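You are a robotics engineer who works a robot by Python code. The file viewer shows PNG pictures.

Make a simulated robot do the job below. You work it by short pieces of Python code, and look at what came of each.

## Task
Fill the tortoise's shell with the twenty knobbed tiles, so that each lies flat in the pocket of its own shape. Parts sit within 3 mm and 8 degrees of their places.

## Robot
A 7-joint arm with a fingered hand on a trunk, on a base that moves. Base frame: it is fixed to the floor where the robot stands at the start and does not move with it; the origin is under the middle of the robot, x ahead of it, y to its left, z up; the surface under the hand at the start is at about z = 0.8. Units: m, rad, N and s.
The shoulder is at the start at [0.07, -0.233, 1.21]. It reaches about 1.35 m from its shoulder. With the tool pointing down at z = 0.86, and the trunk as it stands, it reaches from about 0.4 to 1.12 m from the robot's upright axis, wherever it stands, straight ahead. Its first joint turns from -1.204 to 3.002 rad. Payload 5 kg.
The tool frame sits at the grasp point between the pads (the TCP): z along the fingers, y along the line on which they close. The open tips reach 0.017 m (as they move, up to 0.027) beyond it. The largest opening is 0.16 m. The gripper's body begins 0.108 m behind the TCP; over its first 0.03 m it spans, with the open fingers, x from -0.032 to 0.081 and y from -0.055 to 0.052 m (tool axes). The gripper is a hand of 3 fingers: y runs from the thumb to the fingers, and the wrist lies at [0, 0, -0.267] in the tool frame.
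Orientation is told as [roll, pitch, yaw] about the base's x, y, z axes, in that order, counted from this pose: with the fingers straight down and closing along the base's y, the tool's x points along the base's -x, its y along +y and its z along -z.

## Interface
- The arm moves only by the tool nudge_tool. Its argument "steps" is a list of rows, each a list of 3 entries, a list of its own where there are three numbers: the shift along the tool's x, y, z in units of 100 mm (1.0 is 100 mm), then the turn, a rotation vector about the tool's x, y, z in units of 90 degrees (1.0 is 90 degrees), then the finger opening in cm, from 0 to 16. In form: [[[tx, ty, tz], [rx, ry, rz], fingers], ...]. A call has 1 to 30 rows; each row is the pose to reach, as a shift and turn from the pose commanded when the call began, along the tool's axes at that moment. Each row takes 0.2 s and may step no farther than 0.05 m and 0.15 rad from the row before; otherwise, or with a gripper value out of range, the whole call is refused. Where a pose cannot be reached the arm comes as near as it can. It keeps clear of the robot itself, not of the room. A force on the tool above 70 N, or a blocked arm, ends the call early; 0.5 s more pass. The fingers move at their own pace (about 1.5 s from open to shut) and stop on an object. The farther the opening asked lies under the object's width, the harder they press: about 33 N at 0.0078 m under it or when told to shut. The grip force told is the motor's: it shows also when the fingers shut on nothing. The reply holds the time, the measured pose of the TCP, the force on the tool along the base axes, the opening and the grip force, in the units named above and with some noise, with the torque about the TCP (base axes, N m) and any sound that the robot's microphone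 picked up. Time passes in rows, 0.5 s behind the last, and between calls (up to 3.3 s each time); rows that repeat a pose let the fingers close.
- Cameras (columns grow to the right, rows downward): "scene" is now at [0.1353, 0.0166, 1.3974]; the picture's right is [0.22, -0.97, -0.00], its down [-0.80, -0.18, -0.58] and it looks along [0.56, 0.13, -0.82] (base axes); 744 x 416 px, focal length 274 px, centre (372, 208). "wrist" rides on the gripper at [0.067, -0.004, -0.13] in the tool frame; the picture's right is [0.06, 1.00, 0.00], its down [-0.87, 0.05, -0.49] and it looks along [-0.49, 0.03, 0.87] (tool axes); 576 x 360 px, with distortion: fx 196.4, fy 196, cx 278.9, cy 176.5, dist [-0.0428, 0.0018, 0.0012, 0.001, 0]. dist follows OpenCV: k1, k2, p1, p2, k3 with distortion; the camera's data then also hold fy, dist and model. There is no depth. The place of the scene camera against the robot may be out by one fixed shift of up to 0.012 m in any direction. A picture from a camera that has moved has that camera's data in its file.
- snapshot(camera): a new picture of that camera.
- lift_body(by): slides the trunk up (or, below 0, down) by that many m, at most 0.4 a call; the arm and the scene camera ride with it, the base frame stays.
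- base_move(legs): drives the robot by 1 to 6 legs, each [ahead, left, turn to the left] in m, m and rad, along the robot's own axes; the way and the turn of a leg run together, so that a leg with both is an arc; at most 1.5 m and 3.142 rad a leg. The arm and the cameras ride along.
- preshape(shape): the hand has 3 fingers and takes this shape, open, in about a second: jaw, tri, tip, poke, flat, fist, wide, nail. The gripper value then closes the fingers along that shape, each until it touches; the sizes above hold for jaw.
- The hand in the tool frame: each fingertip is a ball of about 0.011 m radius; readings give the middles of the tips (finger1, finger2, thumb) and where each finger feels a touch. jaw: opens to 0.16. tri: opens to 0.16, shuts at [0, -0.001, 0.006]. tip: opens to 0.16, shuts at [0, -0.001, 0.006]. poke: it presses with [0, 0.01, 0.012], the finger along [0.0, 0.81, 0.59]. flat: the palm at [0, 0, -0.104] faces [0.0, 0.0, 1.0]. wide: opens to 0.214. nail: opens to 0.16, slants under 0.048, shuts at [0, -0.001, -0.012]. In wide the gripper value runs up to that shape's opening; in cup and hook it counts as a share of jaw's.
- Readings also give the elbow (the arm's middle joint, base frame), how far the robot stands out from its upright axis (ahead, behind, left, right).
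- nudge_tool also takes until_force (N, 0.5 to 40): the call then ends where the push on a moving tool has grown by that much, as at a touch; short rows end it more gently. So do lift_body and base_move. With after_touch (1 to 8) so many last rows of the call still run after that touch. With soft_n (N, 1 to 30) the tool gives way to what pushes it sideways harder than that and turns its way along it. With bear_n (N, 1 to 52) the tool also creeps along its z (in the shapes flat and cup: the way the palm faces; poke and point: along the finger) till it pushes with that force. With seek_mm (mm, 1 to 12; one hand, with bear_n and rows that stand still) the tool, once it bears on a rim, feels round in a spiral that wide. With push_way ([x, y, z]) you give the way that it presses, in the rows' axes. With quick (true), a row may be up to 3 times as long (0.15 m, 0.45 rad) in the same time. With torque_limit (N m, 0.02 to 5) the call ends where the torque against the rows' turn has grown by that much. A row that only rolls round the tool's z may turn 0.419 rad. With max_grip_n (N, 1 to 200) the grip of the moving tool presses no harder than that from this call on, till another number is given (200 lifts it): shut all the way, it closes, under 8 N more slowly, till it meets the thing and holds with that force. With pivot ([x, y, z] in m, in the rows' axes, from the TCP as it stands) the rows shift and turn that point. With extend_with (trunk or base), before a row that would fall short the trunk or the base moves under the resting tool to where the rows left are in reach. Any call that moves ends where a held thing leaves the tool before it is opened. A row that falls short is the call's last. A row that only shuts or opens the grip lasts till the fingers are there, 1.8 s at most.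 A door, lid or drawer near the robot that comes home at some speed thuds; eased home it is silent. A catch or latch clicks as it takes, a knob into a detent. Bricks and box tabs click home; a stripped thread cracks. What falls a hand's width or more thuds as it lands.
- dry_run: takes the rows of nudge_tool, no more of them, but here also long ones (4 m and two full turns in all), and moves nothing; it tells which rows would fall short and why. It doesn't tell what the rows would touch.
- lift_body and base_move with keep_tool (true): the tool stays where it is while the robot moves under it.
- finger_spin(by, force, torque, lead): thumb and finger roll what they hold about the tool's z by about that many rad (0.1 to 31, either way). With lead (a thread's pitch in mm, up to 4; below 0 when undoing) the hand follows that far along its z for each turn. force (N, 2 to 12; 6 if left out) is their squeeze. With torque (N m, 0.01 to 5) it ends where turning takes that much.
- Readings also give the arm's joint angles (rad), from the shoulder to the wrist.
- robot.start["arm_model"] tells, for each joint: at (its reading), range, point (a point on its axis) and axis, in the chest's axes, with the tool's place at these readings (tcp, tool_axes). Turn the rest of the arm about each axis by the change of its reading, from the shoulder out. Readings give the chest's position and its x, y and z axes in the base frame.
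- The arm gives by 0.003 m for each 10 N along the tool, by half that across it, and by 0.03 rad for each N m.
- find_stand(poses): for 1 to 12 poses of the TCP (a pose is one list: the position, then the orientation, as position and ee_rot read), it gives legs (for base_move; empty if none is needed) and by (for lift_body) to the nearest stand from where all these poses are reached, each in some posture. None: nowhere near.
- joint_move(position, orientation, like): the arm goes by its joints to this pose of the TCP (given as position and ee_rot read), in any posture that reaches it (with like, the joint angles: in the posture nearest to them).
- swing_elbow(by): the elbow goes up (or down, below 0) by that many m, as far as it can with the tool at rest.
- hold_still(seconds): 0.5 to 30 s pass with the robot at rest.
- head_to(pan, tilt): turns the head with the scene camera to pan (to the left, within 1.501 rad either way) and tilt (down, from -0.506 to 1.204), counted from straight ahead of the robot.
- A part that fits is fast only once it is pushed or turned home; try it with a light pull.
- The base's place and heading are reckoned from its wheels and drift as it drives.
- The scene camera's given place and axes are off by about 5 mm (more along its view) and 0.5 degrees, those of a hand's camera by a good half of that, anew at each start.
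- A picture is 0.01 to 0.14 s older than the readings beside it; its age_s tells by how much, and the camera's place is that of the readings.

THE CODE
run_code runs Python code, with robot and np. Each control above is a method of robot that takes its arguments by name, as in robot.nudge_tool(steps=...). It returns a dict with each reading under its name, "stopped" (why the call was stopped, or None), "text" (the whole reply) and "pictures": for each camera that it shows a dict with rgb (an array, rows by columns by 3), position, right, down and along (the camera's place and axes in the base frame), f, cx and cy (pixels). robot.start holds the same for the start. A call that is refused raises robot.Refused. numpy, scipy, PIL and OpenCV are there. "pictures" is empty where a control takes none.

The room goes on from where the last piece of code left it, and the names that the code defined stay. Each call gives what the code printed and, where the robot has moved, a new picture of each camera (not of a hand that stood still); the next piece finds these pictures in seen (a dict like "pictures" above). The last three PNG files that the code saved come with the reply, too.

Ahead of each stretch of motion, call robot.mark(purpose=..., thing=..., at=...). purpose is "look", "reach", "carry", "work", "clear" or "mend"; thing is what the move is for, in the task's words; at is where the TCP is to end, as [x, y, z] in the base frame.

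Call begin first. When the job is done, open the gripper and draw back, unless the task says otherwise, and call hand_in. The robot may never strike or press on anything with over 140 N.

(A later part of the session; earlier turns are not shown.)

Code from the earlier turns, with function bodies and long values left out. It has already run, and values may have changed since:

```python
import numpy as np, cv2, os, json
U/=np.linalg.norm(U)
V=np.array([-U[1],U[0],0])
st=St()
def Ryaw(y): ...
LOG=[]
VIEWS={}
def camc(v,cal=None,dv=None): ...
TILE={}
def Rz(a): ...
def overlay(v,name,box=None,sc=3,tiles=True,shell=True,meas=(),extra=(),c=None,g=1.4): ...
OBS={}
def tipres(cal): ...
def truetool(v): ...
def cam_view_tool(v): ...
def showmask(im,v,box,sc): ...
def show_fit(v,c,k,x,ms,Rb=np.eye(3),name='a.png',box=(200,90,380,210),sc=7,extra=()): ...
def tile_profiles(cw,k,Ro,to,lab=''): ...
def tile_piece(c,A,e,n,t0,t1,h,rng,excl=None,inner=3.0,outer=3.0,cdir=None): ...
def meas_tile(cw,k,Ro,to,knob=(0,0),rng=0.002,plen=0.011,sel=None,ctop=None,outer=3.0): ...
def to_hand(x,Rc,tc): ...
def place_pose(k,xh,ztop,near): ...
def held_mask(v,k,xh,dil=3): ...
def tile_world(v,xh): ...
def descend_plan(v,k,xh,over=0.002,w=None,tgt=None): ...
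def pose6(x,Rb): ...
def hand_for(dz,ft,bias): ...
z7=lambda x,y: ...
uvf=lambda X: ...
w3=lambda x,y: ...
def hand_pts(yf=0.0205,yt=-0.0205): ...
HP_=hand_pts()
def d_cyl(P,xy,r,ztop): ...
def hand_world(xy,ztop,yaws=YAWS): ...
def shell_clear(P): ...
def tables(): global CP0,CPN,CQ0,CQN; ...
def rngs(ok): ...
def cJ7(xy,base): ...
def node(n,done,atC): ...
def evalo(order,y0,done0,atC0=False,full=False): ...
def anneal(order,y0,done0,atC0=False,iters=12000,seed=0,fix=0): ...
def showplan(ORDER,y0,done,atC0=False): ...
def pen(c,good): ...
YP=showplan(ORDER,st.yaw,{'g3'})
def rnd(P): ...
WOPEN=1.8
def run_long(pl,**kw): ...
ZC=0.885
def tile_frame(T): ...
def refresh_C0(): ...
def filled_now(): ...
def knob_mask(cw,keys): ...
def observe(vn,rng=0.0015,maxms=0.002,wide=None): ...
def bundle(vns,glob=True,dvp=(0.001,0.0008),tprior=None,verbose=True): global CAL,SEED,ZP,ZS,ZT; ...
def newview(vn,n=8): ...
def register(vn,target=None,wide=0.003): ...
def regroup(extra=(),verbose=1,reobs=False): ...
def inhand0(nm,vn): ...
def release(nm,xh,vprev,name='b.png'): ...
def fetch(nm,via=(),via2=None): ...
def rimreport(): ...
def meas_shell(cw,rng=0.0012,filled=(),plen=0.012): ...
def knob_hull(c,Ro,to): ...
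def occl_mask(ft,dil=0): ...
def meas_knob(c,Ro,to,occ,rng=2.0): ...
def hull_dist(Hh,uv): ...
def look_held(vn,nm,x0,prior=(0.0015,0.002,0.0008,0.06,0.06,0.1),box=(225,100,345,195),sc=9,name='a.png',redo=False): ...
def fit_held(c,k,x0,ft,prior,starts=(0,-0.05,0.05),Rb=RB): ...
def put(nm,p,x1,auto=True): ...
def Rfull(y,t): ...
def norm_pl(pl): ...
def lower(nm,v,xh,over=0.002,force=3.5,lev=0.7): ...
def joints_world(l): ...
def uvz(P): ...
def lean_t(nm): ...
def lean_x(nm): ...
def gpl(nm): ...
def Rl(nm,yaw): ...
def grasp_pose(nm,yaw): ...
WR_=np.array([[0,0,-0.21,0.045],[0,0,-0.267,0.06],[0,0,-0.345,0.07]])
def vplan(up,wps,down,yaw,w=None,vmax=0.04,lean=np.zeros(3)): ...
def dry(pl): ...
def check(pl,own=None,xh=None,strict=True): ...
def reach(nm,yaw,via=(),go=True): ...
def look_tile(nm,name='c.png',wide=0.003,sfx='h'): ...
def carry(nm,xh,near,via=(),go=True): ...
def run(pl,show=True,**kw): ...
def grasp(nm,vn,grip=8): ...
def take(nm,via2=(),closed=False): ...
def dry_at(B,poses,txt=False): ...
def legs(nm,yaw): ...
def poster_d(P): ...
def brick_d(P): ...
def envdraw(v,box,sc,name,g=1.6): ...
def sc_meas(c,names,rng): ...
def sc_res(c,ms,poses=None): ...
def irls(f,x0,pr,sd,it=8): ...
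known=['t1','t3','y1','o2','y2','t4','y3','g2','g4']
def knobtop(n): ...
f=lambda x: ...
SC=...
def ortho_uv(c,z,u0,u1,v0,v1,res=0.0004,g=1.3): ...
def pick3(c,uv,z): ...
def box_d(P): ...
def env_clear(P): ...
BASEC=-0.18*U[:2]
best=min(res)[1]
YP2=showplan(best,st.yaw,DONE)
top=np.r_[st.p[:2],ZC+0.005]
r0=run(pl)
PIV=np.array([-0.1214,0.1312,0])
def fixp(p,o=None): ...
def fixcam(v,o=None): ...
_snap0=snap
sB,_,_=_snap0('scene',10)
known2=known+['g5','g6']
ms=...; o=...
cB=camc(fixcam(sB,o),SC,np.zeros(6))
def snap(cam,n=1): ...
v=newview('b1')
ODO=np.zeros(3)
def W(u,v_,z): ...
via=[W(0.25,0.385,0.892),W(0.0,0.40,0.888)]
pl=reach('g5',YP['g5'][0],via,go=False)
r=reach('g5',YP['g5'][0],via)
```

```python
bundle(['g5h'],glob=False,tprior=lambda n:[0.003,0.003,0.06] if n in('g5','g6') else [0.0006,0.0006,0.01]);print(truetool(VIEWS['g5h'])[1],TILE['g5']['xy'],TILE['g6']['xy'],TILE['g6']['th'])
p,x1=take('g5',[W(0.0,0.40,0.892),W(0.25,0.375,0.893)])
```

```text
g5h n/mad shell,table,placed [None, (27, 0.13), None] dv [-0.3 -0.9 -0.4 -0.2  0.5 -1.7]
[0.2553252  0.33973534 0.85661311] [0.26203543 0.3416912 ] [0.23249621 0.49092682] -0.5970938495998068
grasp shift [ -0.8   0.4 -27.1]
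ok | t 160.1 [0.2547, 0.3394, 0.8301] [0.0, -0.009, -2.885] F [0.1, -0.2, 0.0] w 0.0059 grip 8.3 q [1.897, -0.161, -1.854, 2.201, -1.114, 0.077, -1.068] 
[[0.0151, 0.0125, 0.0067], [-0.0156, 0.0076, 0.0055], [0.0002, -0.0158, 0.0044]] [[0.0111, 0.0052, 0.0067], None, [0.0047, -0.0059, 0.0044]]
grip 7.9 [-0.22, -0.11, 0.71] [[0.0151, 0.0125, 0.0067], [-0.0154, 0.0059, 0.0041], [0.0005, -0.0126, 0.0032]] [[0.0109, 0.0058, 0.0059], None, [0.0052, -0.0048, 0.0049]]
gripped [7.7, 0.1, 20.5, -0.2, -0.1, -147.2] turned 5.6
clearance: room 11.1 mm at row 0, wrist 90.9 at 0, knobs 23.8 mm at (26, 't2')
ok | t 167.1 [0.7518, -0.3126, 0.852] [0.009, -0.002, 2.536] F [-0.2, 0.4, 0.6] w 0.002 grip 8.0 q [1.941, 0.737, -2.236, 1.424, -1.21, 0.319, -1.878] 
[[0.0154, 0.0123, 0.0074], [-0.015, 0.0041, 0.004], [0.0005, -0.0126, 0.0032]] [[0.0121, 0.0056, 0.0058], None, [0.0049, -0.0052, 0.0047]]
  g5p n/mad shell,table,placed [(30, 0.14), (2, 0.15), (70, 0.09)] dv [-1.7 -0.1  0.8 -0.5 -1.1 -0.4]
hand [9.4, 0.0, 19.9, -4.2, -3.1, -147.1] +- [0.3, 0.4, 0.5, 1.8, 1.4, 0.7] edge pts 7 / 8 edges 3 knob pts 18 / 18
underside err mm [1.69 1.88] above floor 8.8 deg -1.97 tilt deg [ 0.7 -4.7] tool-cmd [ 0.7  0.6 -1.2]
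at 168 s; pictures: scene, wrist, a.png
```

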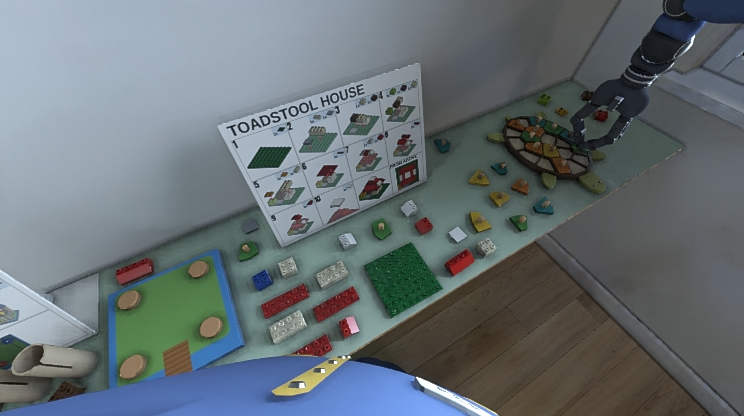

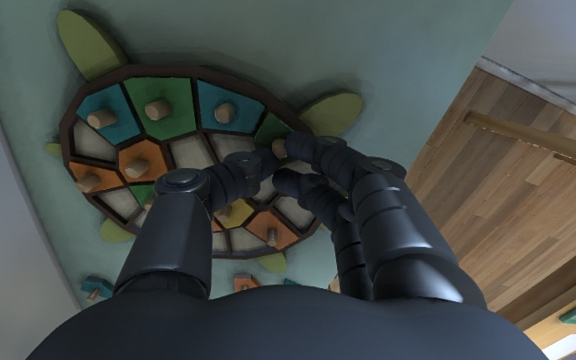

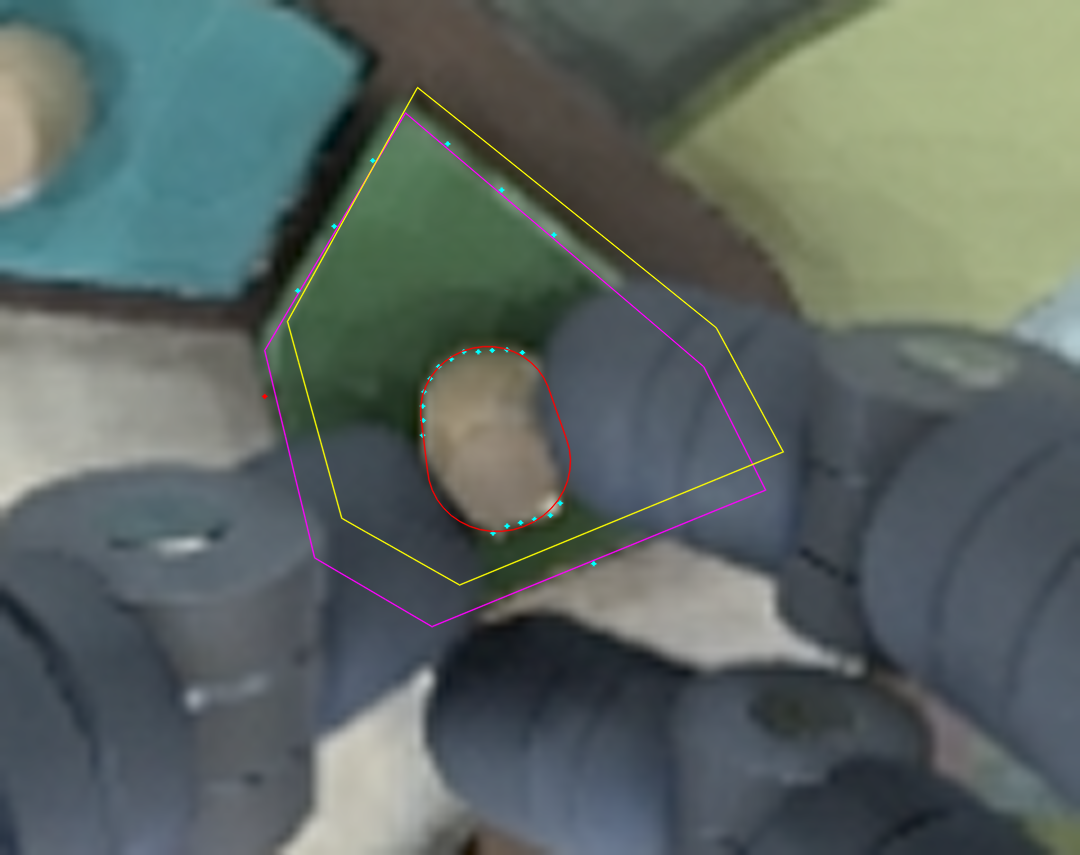

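```python
ok,q,x3=put('g5',p,x1)
```

```text
stopped in row 9: the force on the tool  | t 170.3 [0.7491, -0.3132, 0.8426] [0.046, 0.037, 2.573] F [0.7, -0.4, 0.6] w 0.0025 grip 7.8 q [1.939, 0.724, -2.251, 1.449, -1.21, 0.267, -1.885] 
expected z 0.8417 [[0.0118, 0.0053, 0.0058], None, [0.0045, -0.0062, 0.0061]]
  g5d n/mad shell,table,placed [(34, 0.11), None, (76, 0.11)] dv [-0.4 -1.  -0.7 -0.5 -0.1 -0.3]
hand [9.4, 0.0, 19.7, -4.0, -4.3, -147.7] +- [0.3, 0.3, 0.5, 1.8, 1.5, 0.7] edge pts 8 / 8 edges 4 knob pts 18 / 18
underside err mm [-0.41 -0.12] above floor 0.3 deg -0.39 tilt deg [ 1.1 -2.2] tool-cmd [ 1.2  0.8 -0.9]
corners above floor mm [-0.1 -0.4 -0.5  0.5  1.2  1.2]
ok | t 171.7 [0.7492, -0.3123, 0.8415] [0.046, 0.037, 2.573] F [0.2, -0.5, 0.2] w 0.0172 grip 0.1 q [1.939, 0.724, -2.251, 1.45, -1.21, 0.265, -1.883] 
[[0.0151, 0.0201, 0.0065], [-0.0146, 0.0187, 0.0064], [-0.0005, -0.0219, 0.0045]] None
  g5r n/mad shell,table,placed [(41, 0.16), None, (77, 0.1)] dv [-0.6 -0.9 -0.7 -1.1 -0.1 -0.9]
placed: err mm [ 0.3 -0.9  1. ] tilt,turn deg [-0.5  0.6 -0.4] n 10
at 172 s; pictures: scene, wrist, a.png, b.png
```

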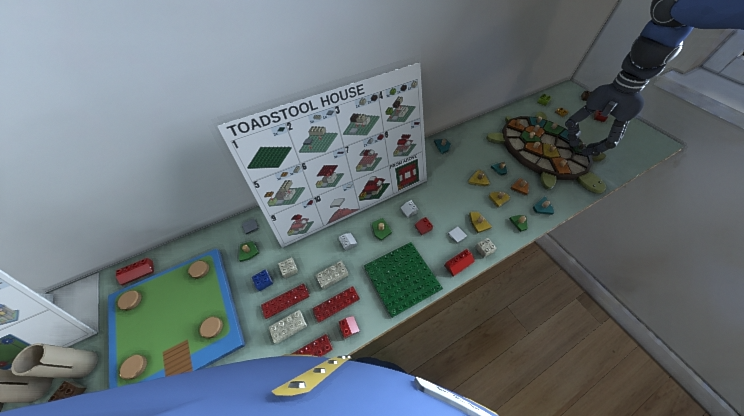

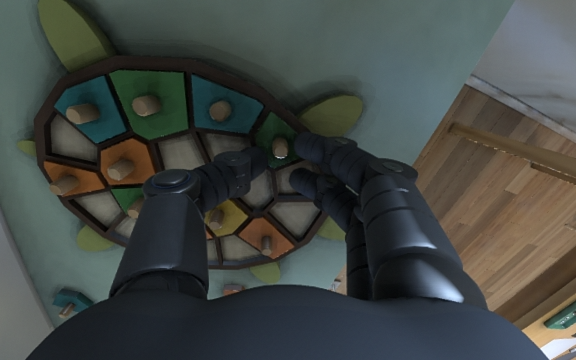

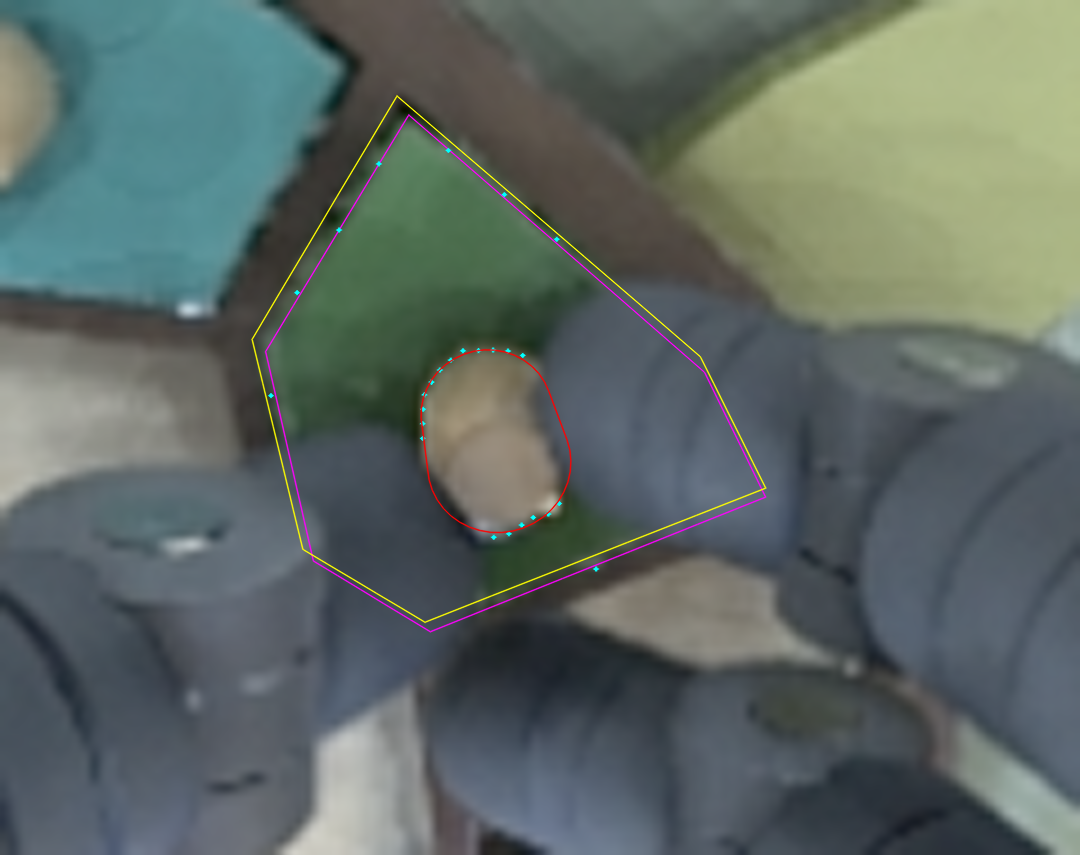

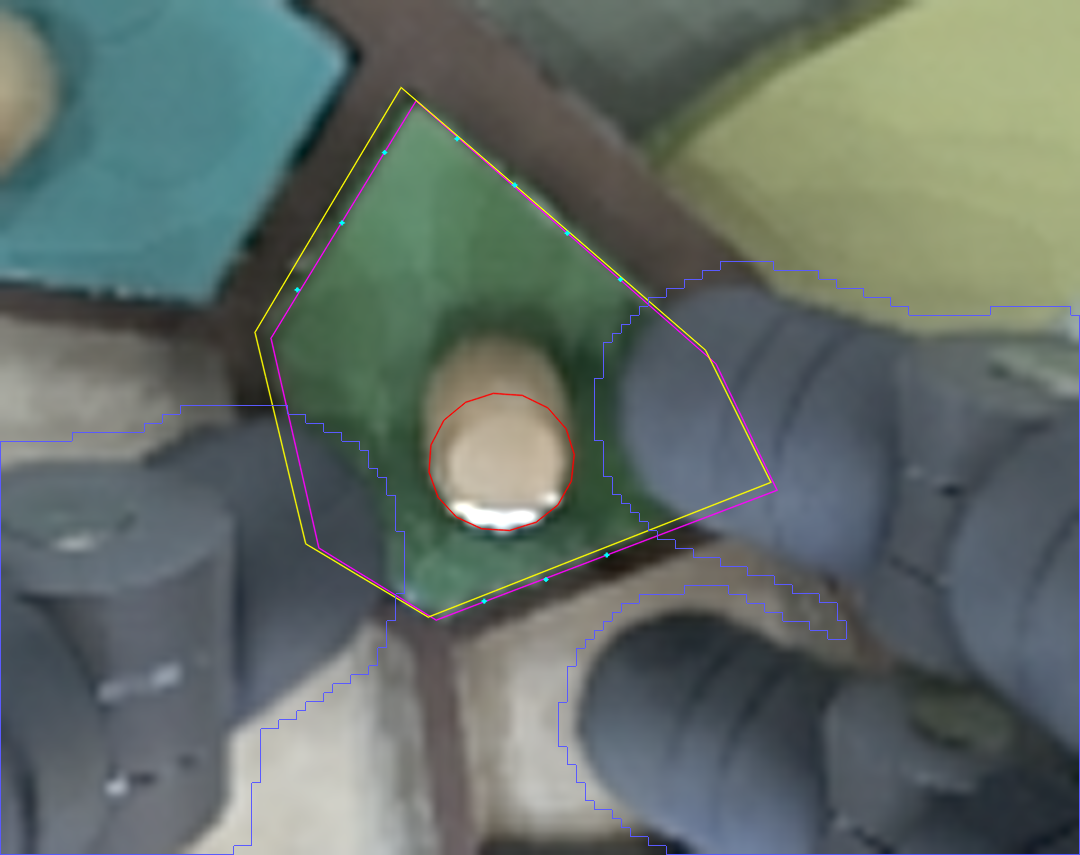

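```python
p,x1=fetch('o2')
```

```text
clearance: room 183.0 mm at row 0, wrist 207.7 at 0, knobs 24.6 mm at (0, 't2')
ok | t 174.4 [0.5736, -0.1471, 0.8564] [0.001, -0.002, -3.057] F [1.2, 0.3, 0.2] w 0.0176 grip 0.0 q [2.021, 0.768, -2.194, 2.004, -1.175, 0.162, -2.056] 
  o2h n/mad shell,table,placed [(22, 0.14), (44, 0.11), (7, 0.05)] dv [ 0.4 -0.4  0.4  0.8  0.4 -1.5]
way to the grasp [ -0.3   0.6 -27.8] tool-cmd [-0.3 -0.8  1.8] n 8 edges 3 rms 0.12 z sd 0.13
grasp shift [ -0.3   0.6 -26.8]
ok | t 176.6 [0.573, -0.1458, 0.8302] [0.003, -0.007, -3.054] F [-1.2, -1.4, -0.3] w 0.0038 grip 7.1 q [1.99, 0.759, -2.215, 1.993, -1.141, 0.134, -2.063] 
[[0.0148, 0.0131, 0.0068], [-0.0151, 0.0073, 0.0057], [0.0009, -0.0154, 0.0046]] [[0.0102, 0.005, 0.0066], None, [0.0051, -0.0064, 0.0052]]
grip 8.0 [0.51, 0.19, -0.04] [[0.0148, 0.0131, 0.0068], [-0.0142, 0.0059, 0.0036], [0.0007, -0.013, 0.0048]] [[0.0113, 0.0055, 0.0064], None, [0.0042, -0.0059, 0.006]]
gripped [6.9, 0.7, 20.1, -0.3, 0.2, -107.7] turned 3.6
clearance: room 64.1 mm at row 13, wrist 62.1 at 13, knobs 12.5 mm at (14, 'o4')
ok | t 180.5 [0.7895, -0.1227, 0.8488] [0.01, 0.002, 1.848] F [1.4, 0.7, 0.2] w 0.0029 grip 8.2 q [1.838, 0.518, -2.07, 1.372, -1.264, 0.293, -1.009] 
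[[0.0148, 0.0131, 0.0068], [-0.0142, 0.0059, 0.0036], [0.0007, -0.013, 0.0048]] [[0.0112, 0.0063, 0.0057], None, [0.0053, -0.0062, 0.0064]]
  o2p n/mad shell,table,placed [(22, 0.11), (12, 0.06), (70, 0.16)] dv [-0.1  1.2  0.2  1.  -1.4  0. ]
hand [7.3, 1.6, 20.0, -3.1, 0.9, -107.7] +- [0.3, 0.3, 0.5, 2.1, 1.9, 0.5] edge pts 9 / 9 edges 2 knob pts 17 / 17
underside err mm [ 1.7  -0.09] above floor 7.6 deg -1.74 tilt deg [-2.9  0.2] tool-cmd [ 1.2 -0.  -2.3]
at 181 s; pictures: scene, wrist, c.png, a.png
```

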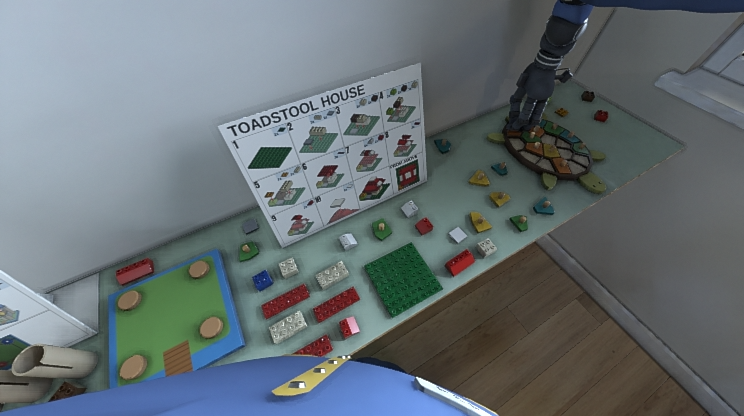

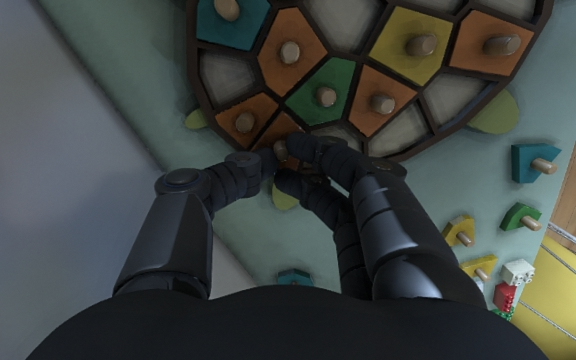

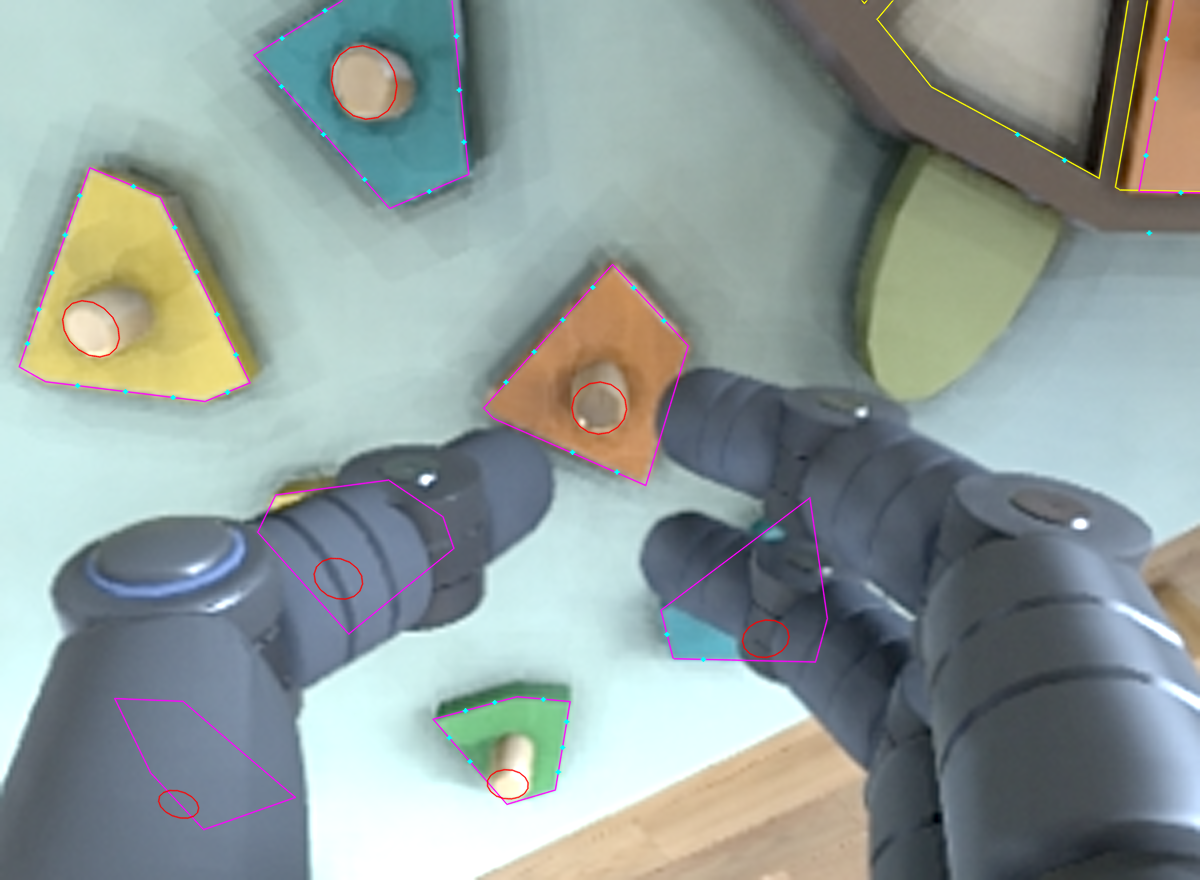

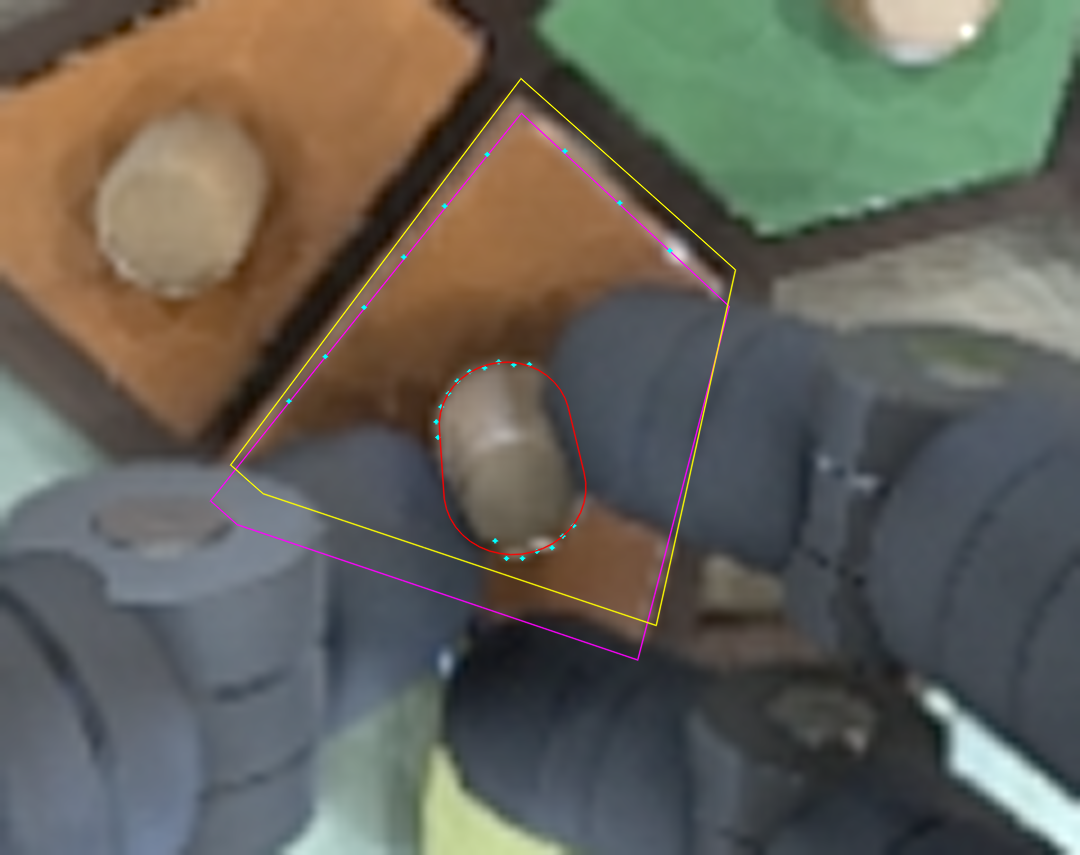

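```python
ok,q,x3=put('o2',p,x1)
```

```text
ok | t 183.1 [0.7871, -0.1216, 0.8429] [0.038, -0.01, 1.873] F [0.1, 0.9, 3.2] w 0.0031 grip 7.8 q [1.826, 0.504, -2.079, 1.34, -1.274, 0.325, -1.051] 
expected z 0.8422 [[0.0114, 0.006, 0.007], None, [0.0053, -0.007, 0.0058]]
  o2d n/mad shell,table,placed [(22, 0.1), (10, 0.06), (64, 0.13)] dv [ 0.3  0.6  1.1  0.3 -1.4 -0.7]
hand [7.2, 1.5, 20.0, -4.0, 1.6, -107.7] +- [0.3, 0.4, 0.5, 2.4, 2.0, 0.5] edge pts 9 / 9 edges 2 knob pts 16 / 16
underside err mm [-0.15 -0.05] above floor -0.8 deg -0.44 tilt deg [-2.1  0.4] tool-cmd [-0.6  0.   1.5]
corners above floor mm [-0.  -0.2 -1.7 -1.2 -0.3]
ok | t 184.6 [0.7871, -0.1218, 0.8434] [0.034, -0.011, 1.872] F [-0.4, -0.2, 2.7] w 0.0227 grip 6.8 q [1.826, 0.504, -2.077, 1.342, -1.274, 0.323, -1.051] 
[[0.0147, 0.0193, 0.0056], [-0.0146, 0.0191, 0.0061], [-0.0002, -0.0238, 0.0041]] [None, None, [-0.001, -0.0261, 0.0181]]
  o2r n/mad shell,table,placed [(19, 0.08), (10, 0.06), (66, 0.13)] dv [ 0.   0.9  0.6  0.4 -1.  -0.6]
placed: err mm [ 0.5 -0.4  1.3] tilt,turn deg [ 0.2  0.3 -0.4] n 12
at 185 s; pictures: scene, wrist, a.png, b.png
```

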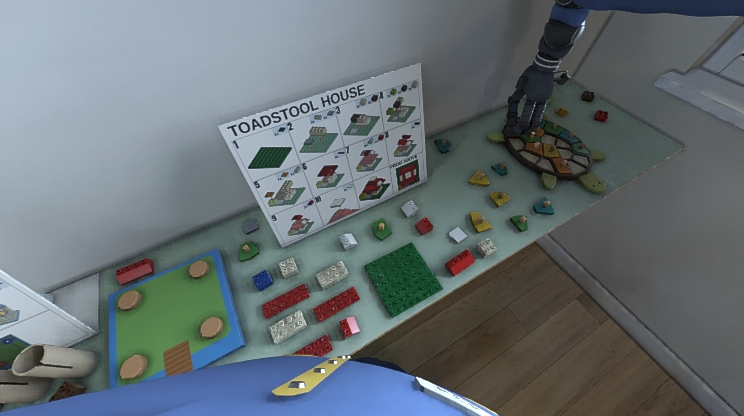

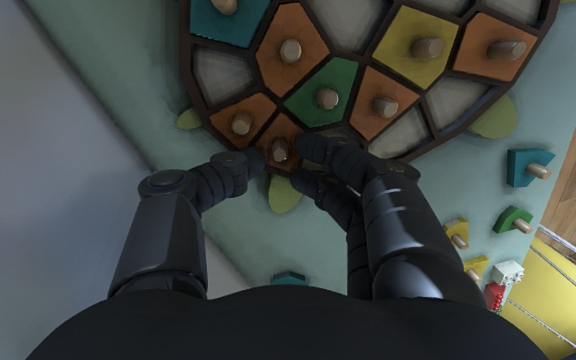

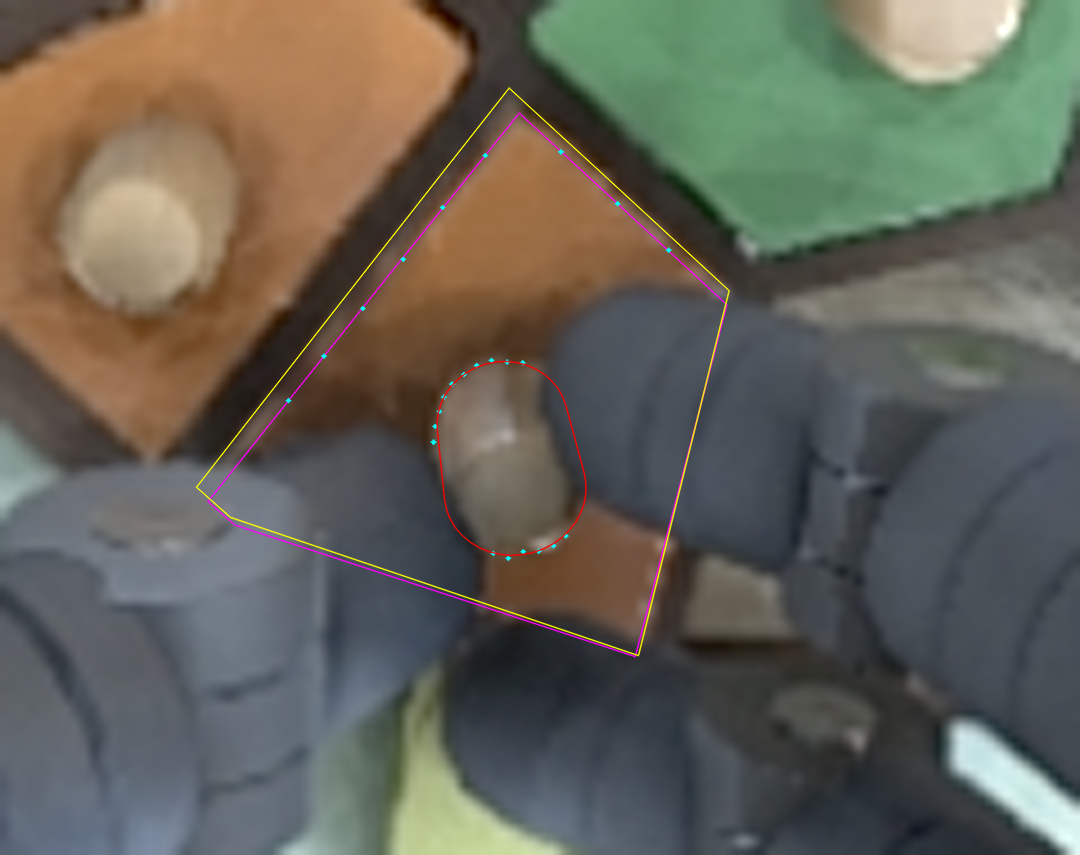

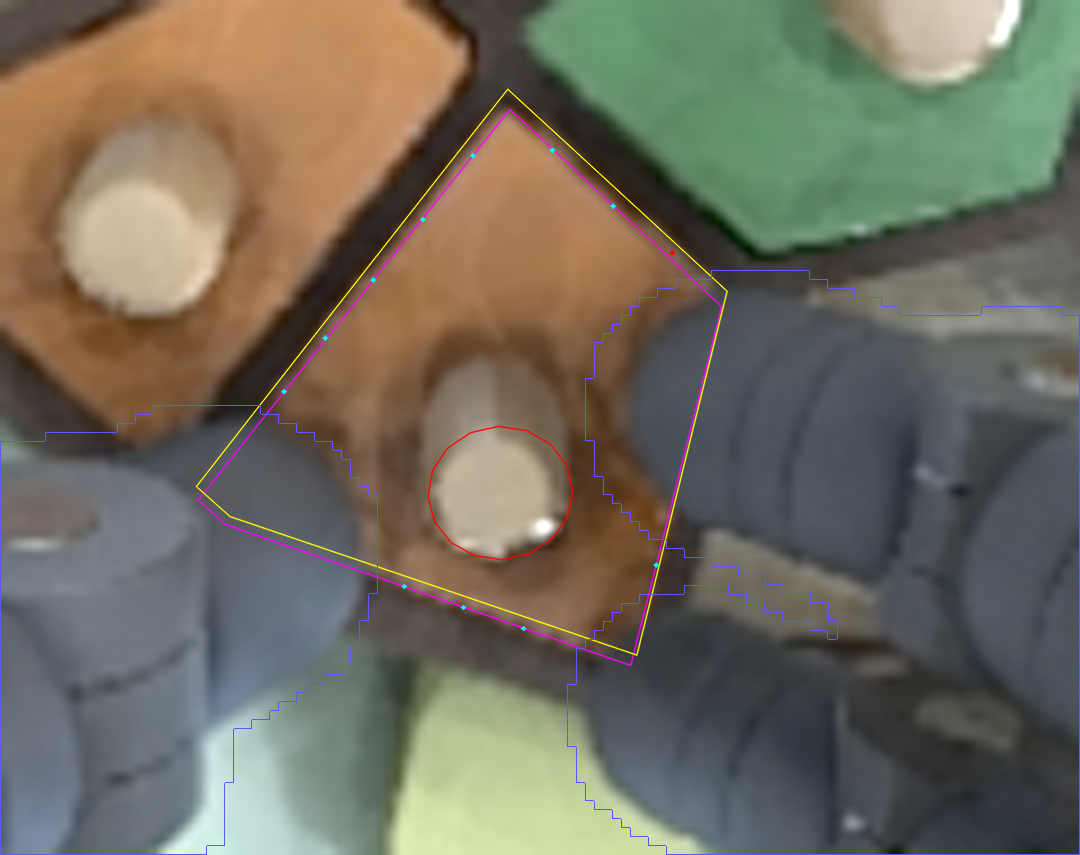

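```python
def showpl(pl):
    for e in pl:
        R=Rfull(e[1],e[3]);P=HP_[:,:3]@R.T+e[0];print(uvz(e[0])[0],round(np.degrees(e[1])),'poster',round((poster_d(P)-HP_[:,3]).min()*1000),'things',round((box_d(P)-HP_[:,3]).min()*1000),'wrist',round((env_clear(WR_[:,:3]@R.T+e[0])-WR_[:,3]).min()*1000))
for yd in (105,110,115):
    y=np.radians(yd);G=grasp_pose('g6',y);P=HP_[:,:3]@Ryaw(y).T+G;d=box_d(P)-HP_[:,3];i=d.argmin();dp=poster_d(P)-HP_[:,3];print(yd,uvz(G),d[i].round(4),HP_[i],uvz(P[i]),dp.min().round(4),HP_[dp.argmin()])
YP['g6']=(np.radians(112),np.radians(147))
via6=[W(0.28,0.40,0.892),W(-0.10,0.405,0.892),W(-0.205,0.44,0.889)]
pl=reach('g6',YP['g6'][0],via6,go=False);showpl(pl)
```

```text
105 [[-0.215  0.505  0.828]] 0.007 [ 0.     -0.0205  0.0055  0.012 ] [[-0.206  0.524  0.823]] 0.0284 [ 0.072 -0.004 -0.135  0.025]
110 [[-0.216  0.505  0.828]] 0.0081 [ 0.     -0.0205  0.0055  0.012 ] [[-0.208  0.524  0.823]] 0.0232 [ 0.072 -0.004 -0.135  0.025]
115 [[-0.216  0.504  0.828]] 0.0095 [ 0.     -0.0205  0.0055  0.012 ] [[-0.21   0.524  0.823]] 0.0179 [ 0.072 -0.004 -0.135  0.025]
clearance: room 22.7 mm at row 23, wrist 49.5 at 28, knobs 11.4 mm at (0, 'o4')
[0.62  0.503 0.853] 107 poster 292 things 351 wrist 54
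[0.616 0.502 0.874] 107 poster 290 things 353 wrist 55
[0.587 0.493 0.89 ] 108 poster 264 things 329 wrist 64
[0.55  0.482 0.89 ] 108 poster 232 things 293 wrist 76
[0.513 0.471 0.891] 108 poster 199 things 258 wrist 87
[0.476 0.46  0.891] 108 poster 168 things 223 wrist 99
[0.439 0.448 0.891] 108 poster 137 things 189 wrist 111
[0.402 0.437 0.891] 108 poster 109 things 158 wrist 122
[0.364 0.426 0.892] 109 poster 88 things 130 wrist 121
[0.327 0.414 0.892] 109 poster 70 things 109 wrist 116
[0.29  0.404 0.892] 109 poster 53 things 79 wrist 119
[0.251 0.4   0.892] 109 poster 50 things 57 wrist 122
[0.213 0.401 0.892] 110 poster 50 things 52 wrist 122
[0.174 0.401 0.892] 110 poster 49 things 50 wrist 122
[0.135 0.402 0.892] 110 poster 49 things 55 wrist 122
[0.096 0.402 0.892] 110 poster 48 things 69 wrist 122
[0.058 0.403 0.892] 110 poster 48 things 52 wrist 121
[0.019 0.403 0.892] 111 poster 47 things 50 wrist 121
[-0.02   0.404  0.892] 111 poster 47 things 51 wrist 121
[-0.059  0.404  0.892] 111 poster 46 things 52 wrist 121
[-0.097  0.407  0.892] 111 poster 44 things 51 wrist 118
[-0.135  0.417  0.891] 111 poster 35 things 50 wrist 109
[-0.172  0.429  0.89 ] 112 poster 24 things 49 wrist 101
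[-0.203  0.451  0.888] 112 poster 30 things 47 wrist 91
[-0.213  0.486  0.884] 112 poster 37 things 52 wrist 68
[-0.215  0.502  0.871] 112 poster 36 things 39 wrist 56
[-0.216  0.504  0.862] 112 poster 32 things 31 wrist 52
[-0.216  0.505  0.857] 112 poster 31 things 27 wrist 50
[-0.216  0.505  0.854] 112 poster 30 things 26 wrist 50
at 185 s; pictures: scene, wrist
```

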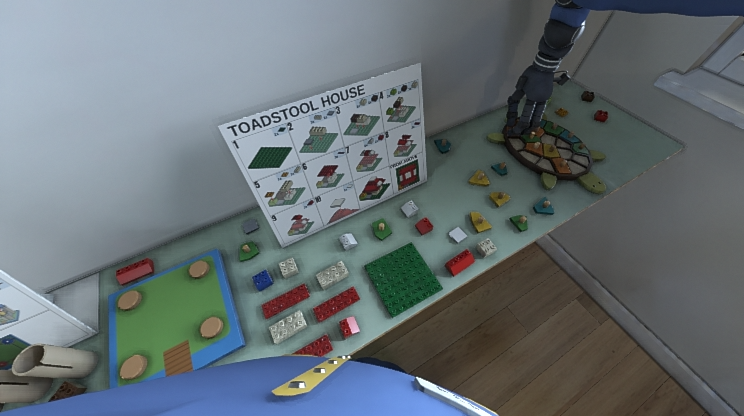

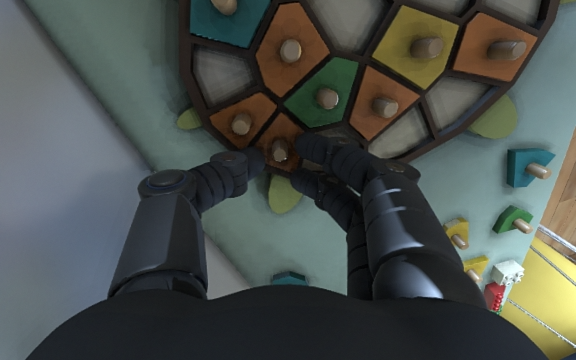

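```python
YP['g6']=(np.radians(106),np.radians(141))
via6=[W(0.28,0.40,0.892),W(-0.12,0.405,0.892),W(-0.22,0.43,0.889)]
pl=reach('g6',YP['g6'][0],via6,go=False);showpl(pl[-10:])
r=reach('g6',YP['g6'][0],via6);print(look_tile('g6'));print(uvz(joints_world(r)[1][3:6]))
```

```text
clearance: room 25.0 mm at row 28, wrist 48.8 at 28, knobs 11.4 mm at (0, 'o4')
[-0.072  0.404  0.892] 106 poster 48 things 52 wrist 121
[-0.111  0.406  0.892] 106 poster 47 things 51 wrist 119
[-0.15   0.412  0.891] 106 poster 41 things 50 wrist 113
[-0.188  0.422  0.89 ] 106 poster 36 things 49 wrist 111
[-0.216  0.447  0.888] 106 poster 40 things 47 wrist 101
[-0.217  0.485  0.885] 106 poster 35 things 49 wrist 72
[-0.216  0.502  0.872] 106 poster 34 things 39 wrist 57
[-0.215  0.505  0.862] 106 poster 32 things 31 wrist 52
[-0.215  0.505  0.857] 106 poster 32 things 27 wrist 50
[-0.215  0.505  0.854] 106 poster 31 things 25 wrist 49
clearance: room 25.0 mm at row 28, wrist 48.8 at 28, knobs 11.4 mm at (0, 'o4')
ok | t 191.7 [0.23, 0.4976, 0.854] [0.008, 0.002, 1.853] F [0.3, 0.5, -0.5] w 0.018 grip 0.1 q [1.883, -0.398, -1.747, 1.899, -1.199, 0.182, 0.452] 
  g6h n/mad shell,table,placed [None, (7, 0.04), None] dv [ 0.1 -0.  -0.   0.   0.3 -0.5]
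way to the grasp [  0.2   0.  -24.9] tool-cmd [-1.7  0.8 -1.2] n 7 edges 4 rms 0.12 z sd 0.64
True
[[ 0.174  0.422  1.358]
 [-0.22   0.486  1.212]
 [-0.22   0.503  1.119]]
at 192 s; pictures: scene, wrist, c.png
```

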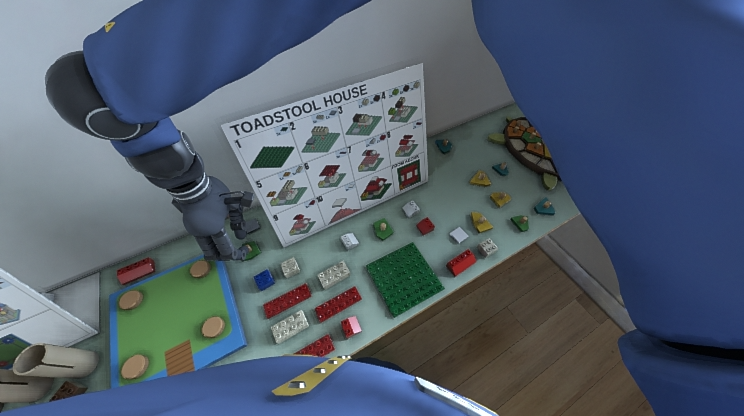

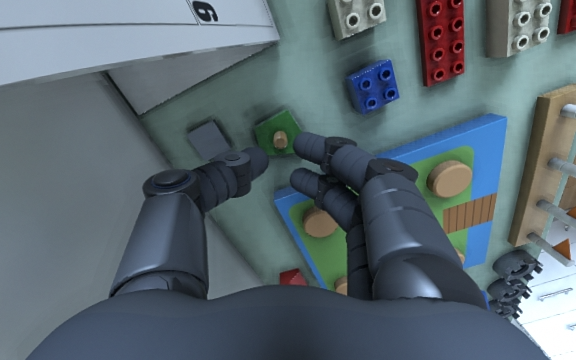

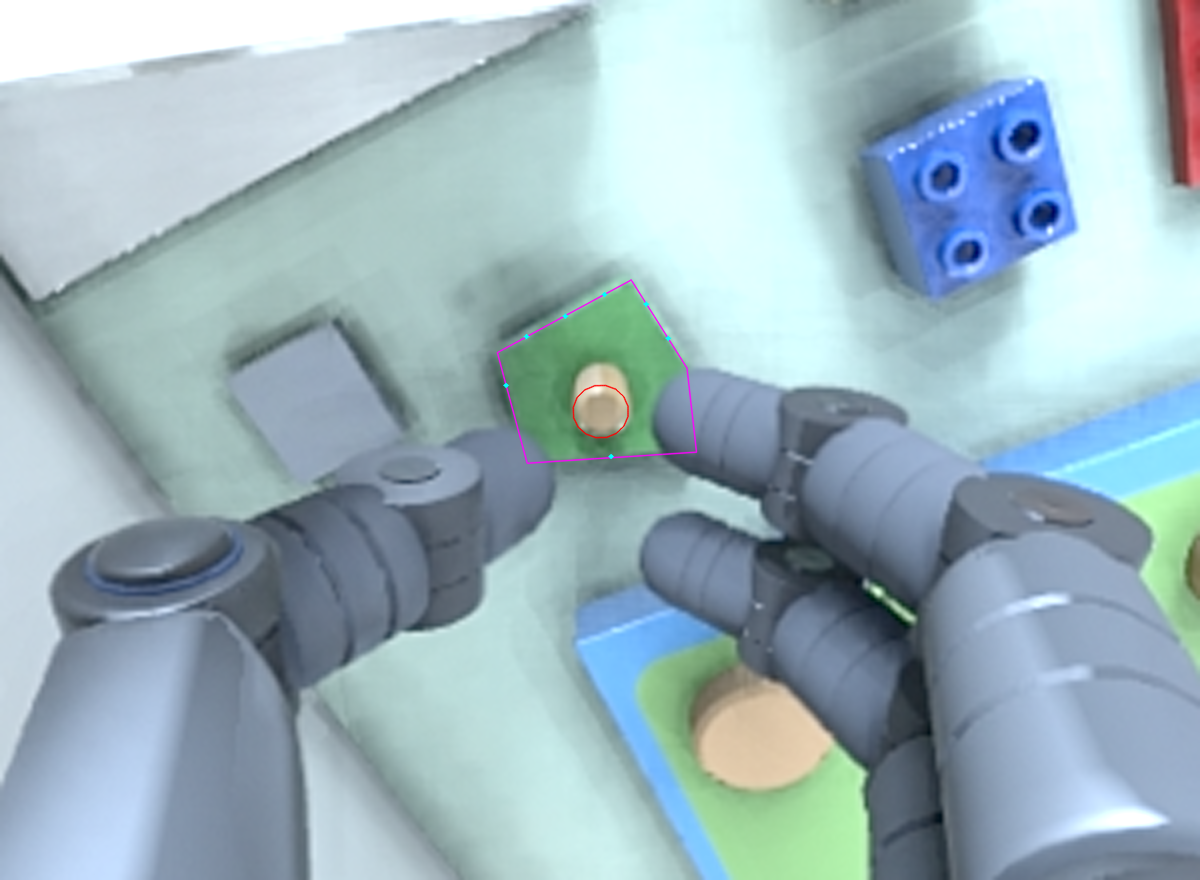

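```python
v=VIEWS['g6h'];v['dv0']=np.array([0,0,0,0,0,-0.0011]);bundle(['g6h'],glob=False,tprior=lambda n:[0.003,0.003,0.06] if n=='g6' else [0.0006,0.0006,0.01]);print(truetool(v)[1])
G=grasp_pose('g6',st.yaw);okk=dry([(G+[0,0,0.01],st.yaw,WOPEN,st.tilt),(G,st.yaw,WOPEN,st.tilt)]);print(okk)
if okk: p,x1=take('g6',[W(-0.22,0.43,0.892),W(-0.12,0.405,0.893),W(0.28,0.385,0.893)])
```

```text
g6h n/mad shell,table,placed [None, (7, 0.1), None] dv [ 0.1 -0.  -0.   0.   0.1 -1.2]
[0.22921486 0.49889868 0.85356811]
True
grasp shift [  0.2   0.1 -25.5]
ok | t 193.9 [0.2295, 0.4978, 0.828] [0.008, 0.004, 1.851] F [0.6, 0.3, 0.4] w 0.0039 grip 7.0 q [1.854, -0.408, -1.784, 1.89, -1.183, 0.15, 0.449] 
[[0.0154, 0.0137, 0.0069], [-0.0143, 0.0096, 0.0052], [-0.0001, -0.0132, 0.0055]] [[0.0117, 0.0062, 0.0076], None, [0.0027, -0.0056, 0.0059]]
grip 7.8 [0.39, 0.48, 0.42] [[0.0154, 0.0137, 0.0069], [-0.0148, 0.0051, 0.0035], [0.0006, -0.012, 0.0054]] [[0.0109, 0.007, 0.0075], None, [0.0024, -0.0041, 0.0058]]
gripped [7.0, 2.8, 20.5, -0.3, 0.1, -134.6] turned 7.0
clearance: room 11.7 mm at row 0, wrist 45.0 at 0, knobs 17.6 mm at (30, 'g5')
ok | t 200.4 [0.6233, -0.1733, 0.8922] [0.007, 0.005, 2.252] F [-0.6, -0.8, 0.1] w 0.0009 grip 7.4 q [2.009, 0.778, -2.115, 1.869, -1.272, 0.22, -1.211] 
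ok | t 202.3 [0.7134, -0.309, 0.852] [0.002, 0.0, 2.31] F [0.4, 0.0, -0.2] w 0.0009 grip 7.9 q [1.962, 0.801, -2.218, 1.545, -1.222, 0.271, -1.604] 
[[0.0154, 0.0137, 0.0069], [-0.0147, 0.0049, 0.0035], [0.0006, -0.012, 0.0054]] [[0.0113, 0.0064, 0.0068], None, [0.0035, -0.0042, 0.0053]]
  g6p n/mad shell,table,placed [(39, 0.11), (3, 0.03), (81, 0.12)] dv [-0.  -1.2 -0.8 -0.   0.4 -0.2]
hand [7.3, 2.3, 19.8, -1.5, 0.1, -133.0] +- [0.3, 0.3, 0.5, 1.8, 1.1, 0.6] edge pts 8 / 8 edges 3 knob pts 17 / 17
underside err mm [3.1  1.44] above floor 9.6 deg -0.62 tilt deg [-0.9 -0.6] tool-cmd [ 2.3  0.5 -0.5]
at 203 s; pictures: scene, wrist, a.png
```

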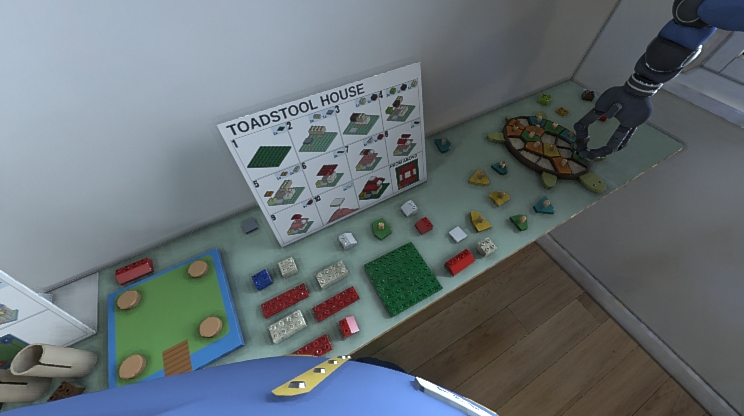

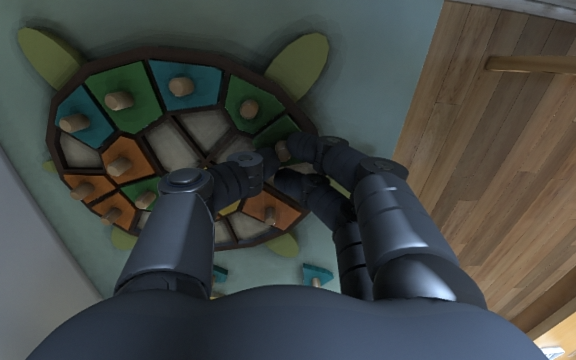

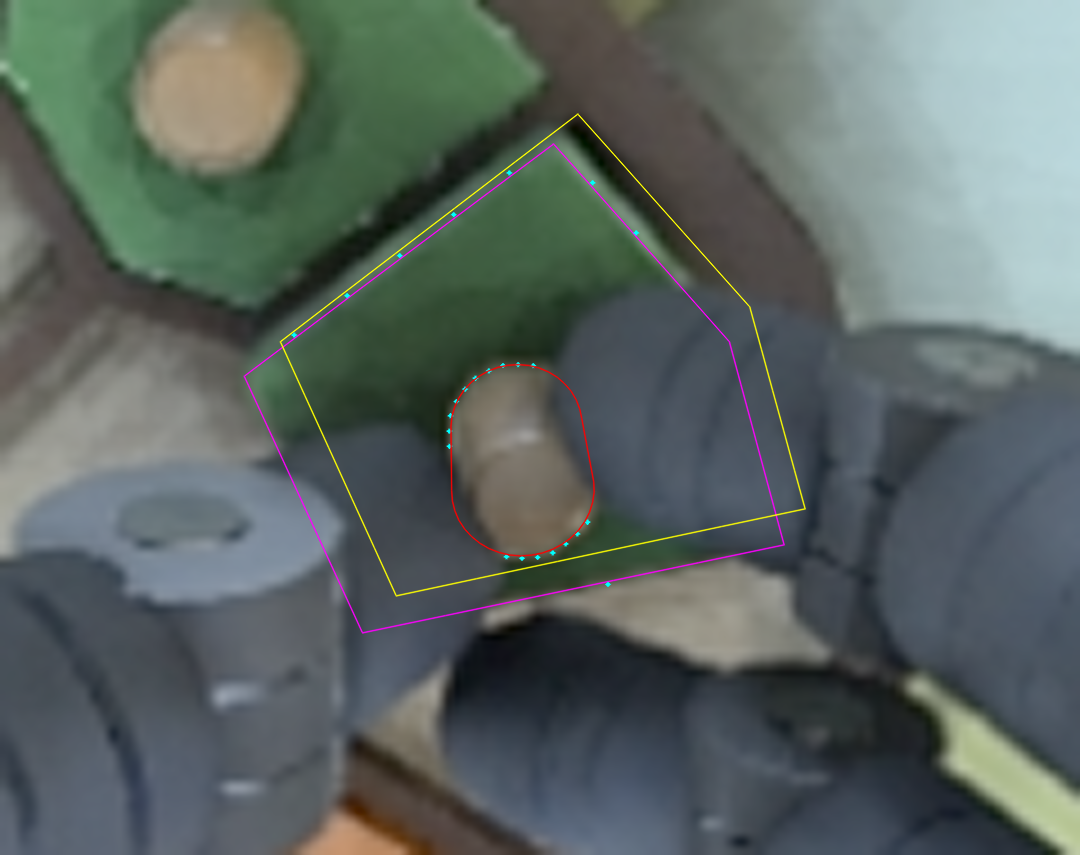

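```python
ok,q,x3=put('g6',p,x1)
```

```text
ok | t 204.9 [0.7102, -0.3088, 0.8412] [0.004, -0.002, 2.325] F [-0.2, -0.1, 2.1] w 0.0022 grip 7.6 q [1.951, 0.806, -2.22, 1.55, -1.211, 0.262, -1.618] 
expected z 0.842 [[0.0106, 0.0057, 0.0058], None, [0.0032, -0.0058, 0.0071]]
  g6d n/mad shell,table,placed [(39, 0.12), (2, 0.01), (82, 0.13)] dv [ 0.6 -1.9 -1.9  0.3 -0.9 -1. ]
hand [7.7, 2.2, 19.6, -3.2, -1.9, -132.8] +- [0.3, 0.3, 0.5, 1.7, 1.2, 0.7] edge pts 8 / 8 edges 3 knob pts 18 / 18
underside err mm [-0.1   0.61] above floor -0.3 deg 0.36 tilt deg [-0.7 -3.4] tool-cmd [-0.5 -0.2  0.9]
corners above floor mm [-1.3 -1.6 -1.3  0.8  1.1]
ok | t 206.4 [0.7097, -0.3092, 0.841] [0.006, 0.0, 2.325] F [-1.0, -0.9, 2.3] w 0.0198 grip 0.2 q [1.951, 0.806, -2.22, 1.55, -1.213, 0.262, -1.618] 
[[0.0145, 0.0225, 0.0059], [-0.0148, 0.0185, 0.0058], [-0.0004, -0.0216, 0.0045]] [[0.0118, 0.02, 0.0191], None, None]
  g6r n/mad shell,table,placed [(37, 0.12), (2, 0.01), (84, 0.14)] dv [ 0.6 -1.7 -1.5 -0.4 -1.2 -0.8]
placed: err mm [ 0.4 -0.5  0.8] tilt,turn deg [ 1.4 -0.2  1. ] n 11
at 206 s; pictures: scene, wrist, a.png, b.png
```

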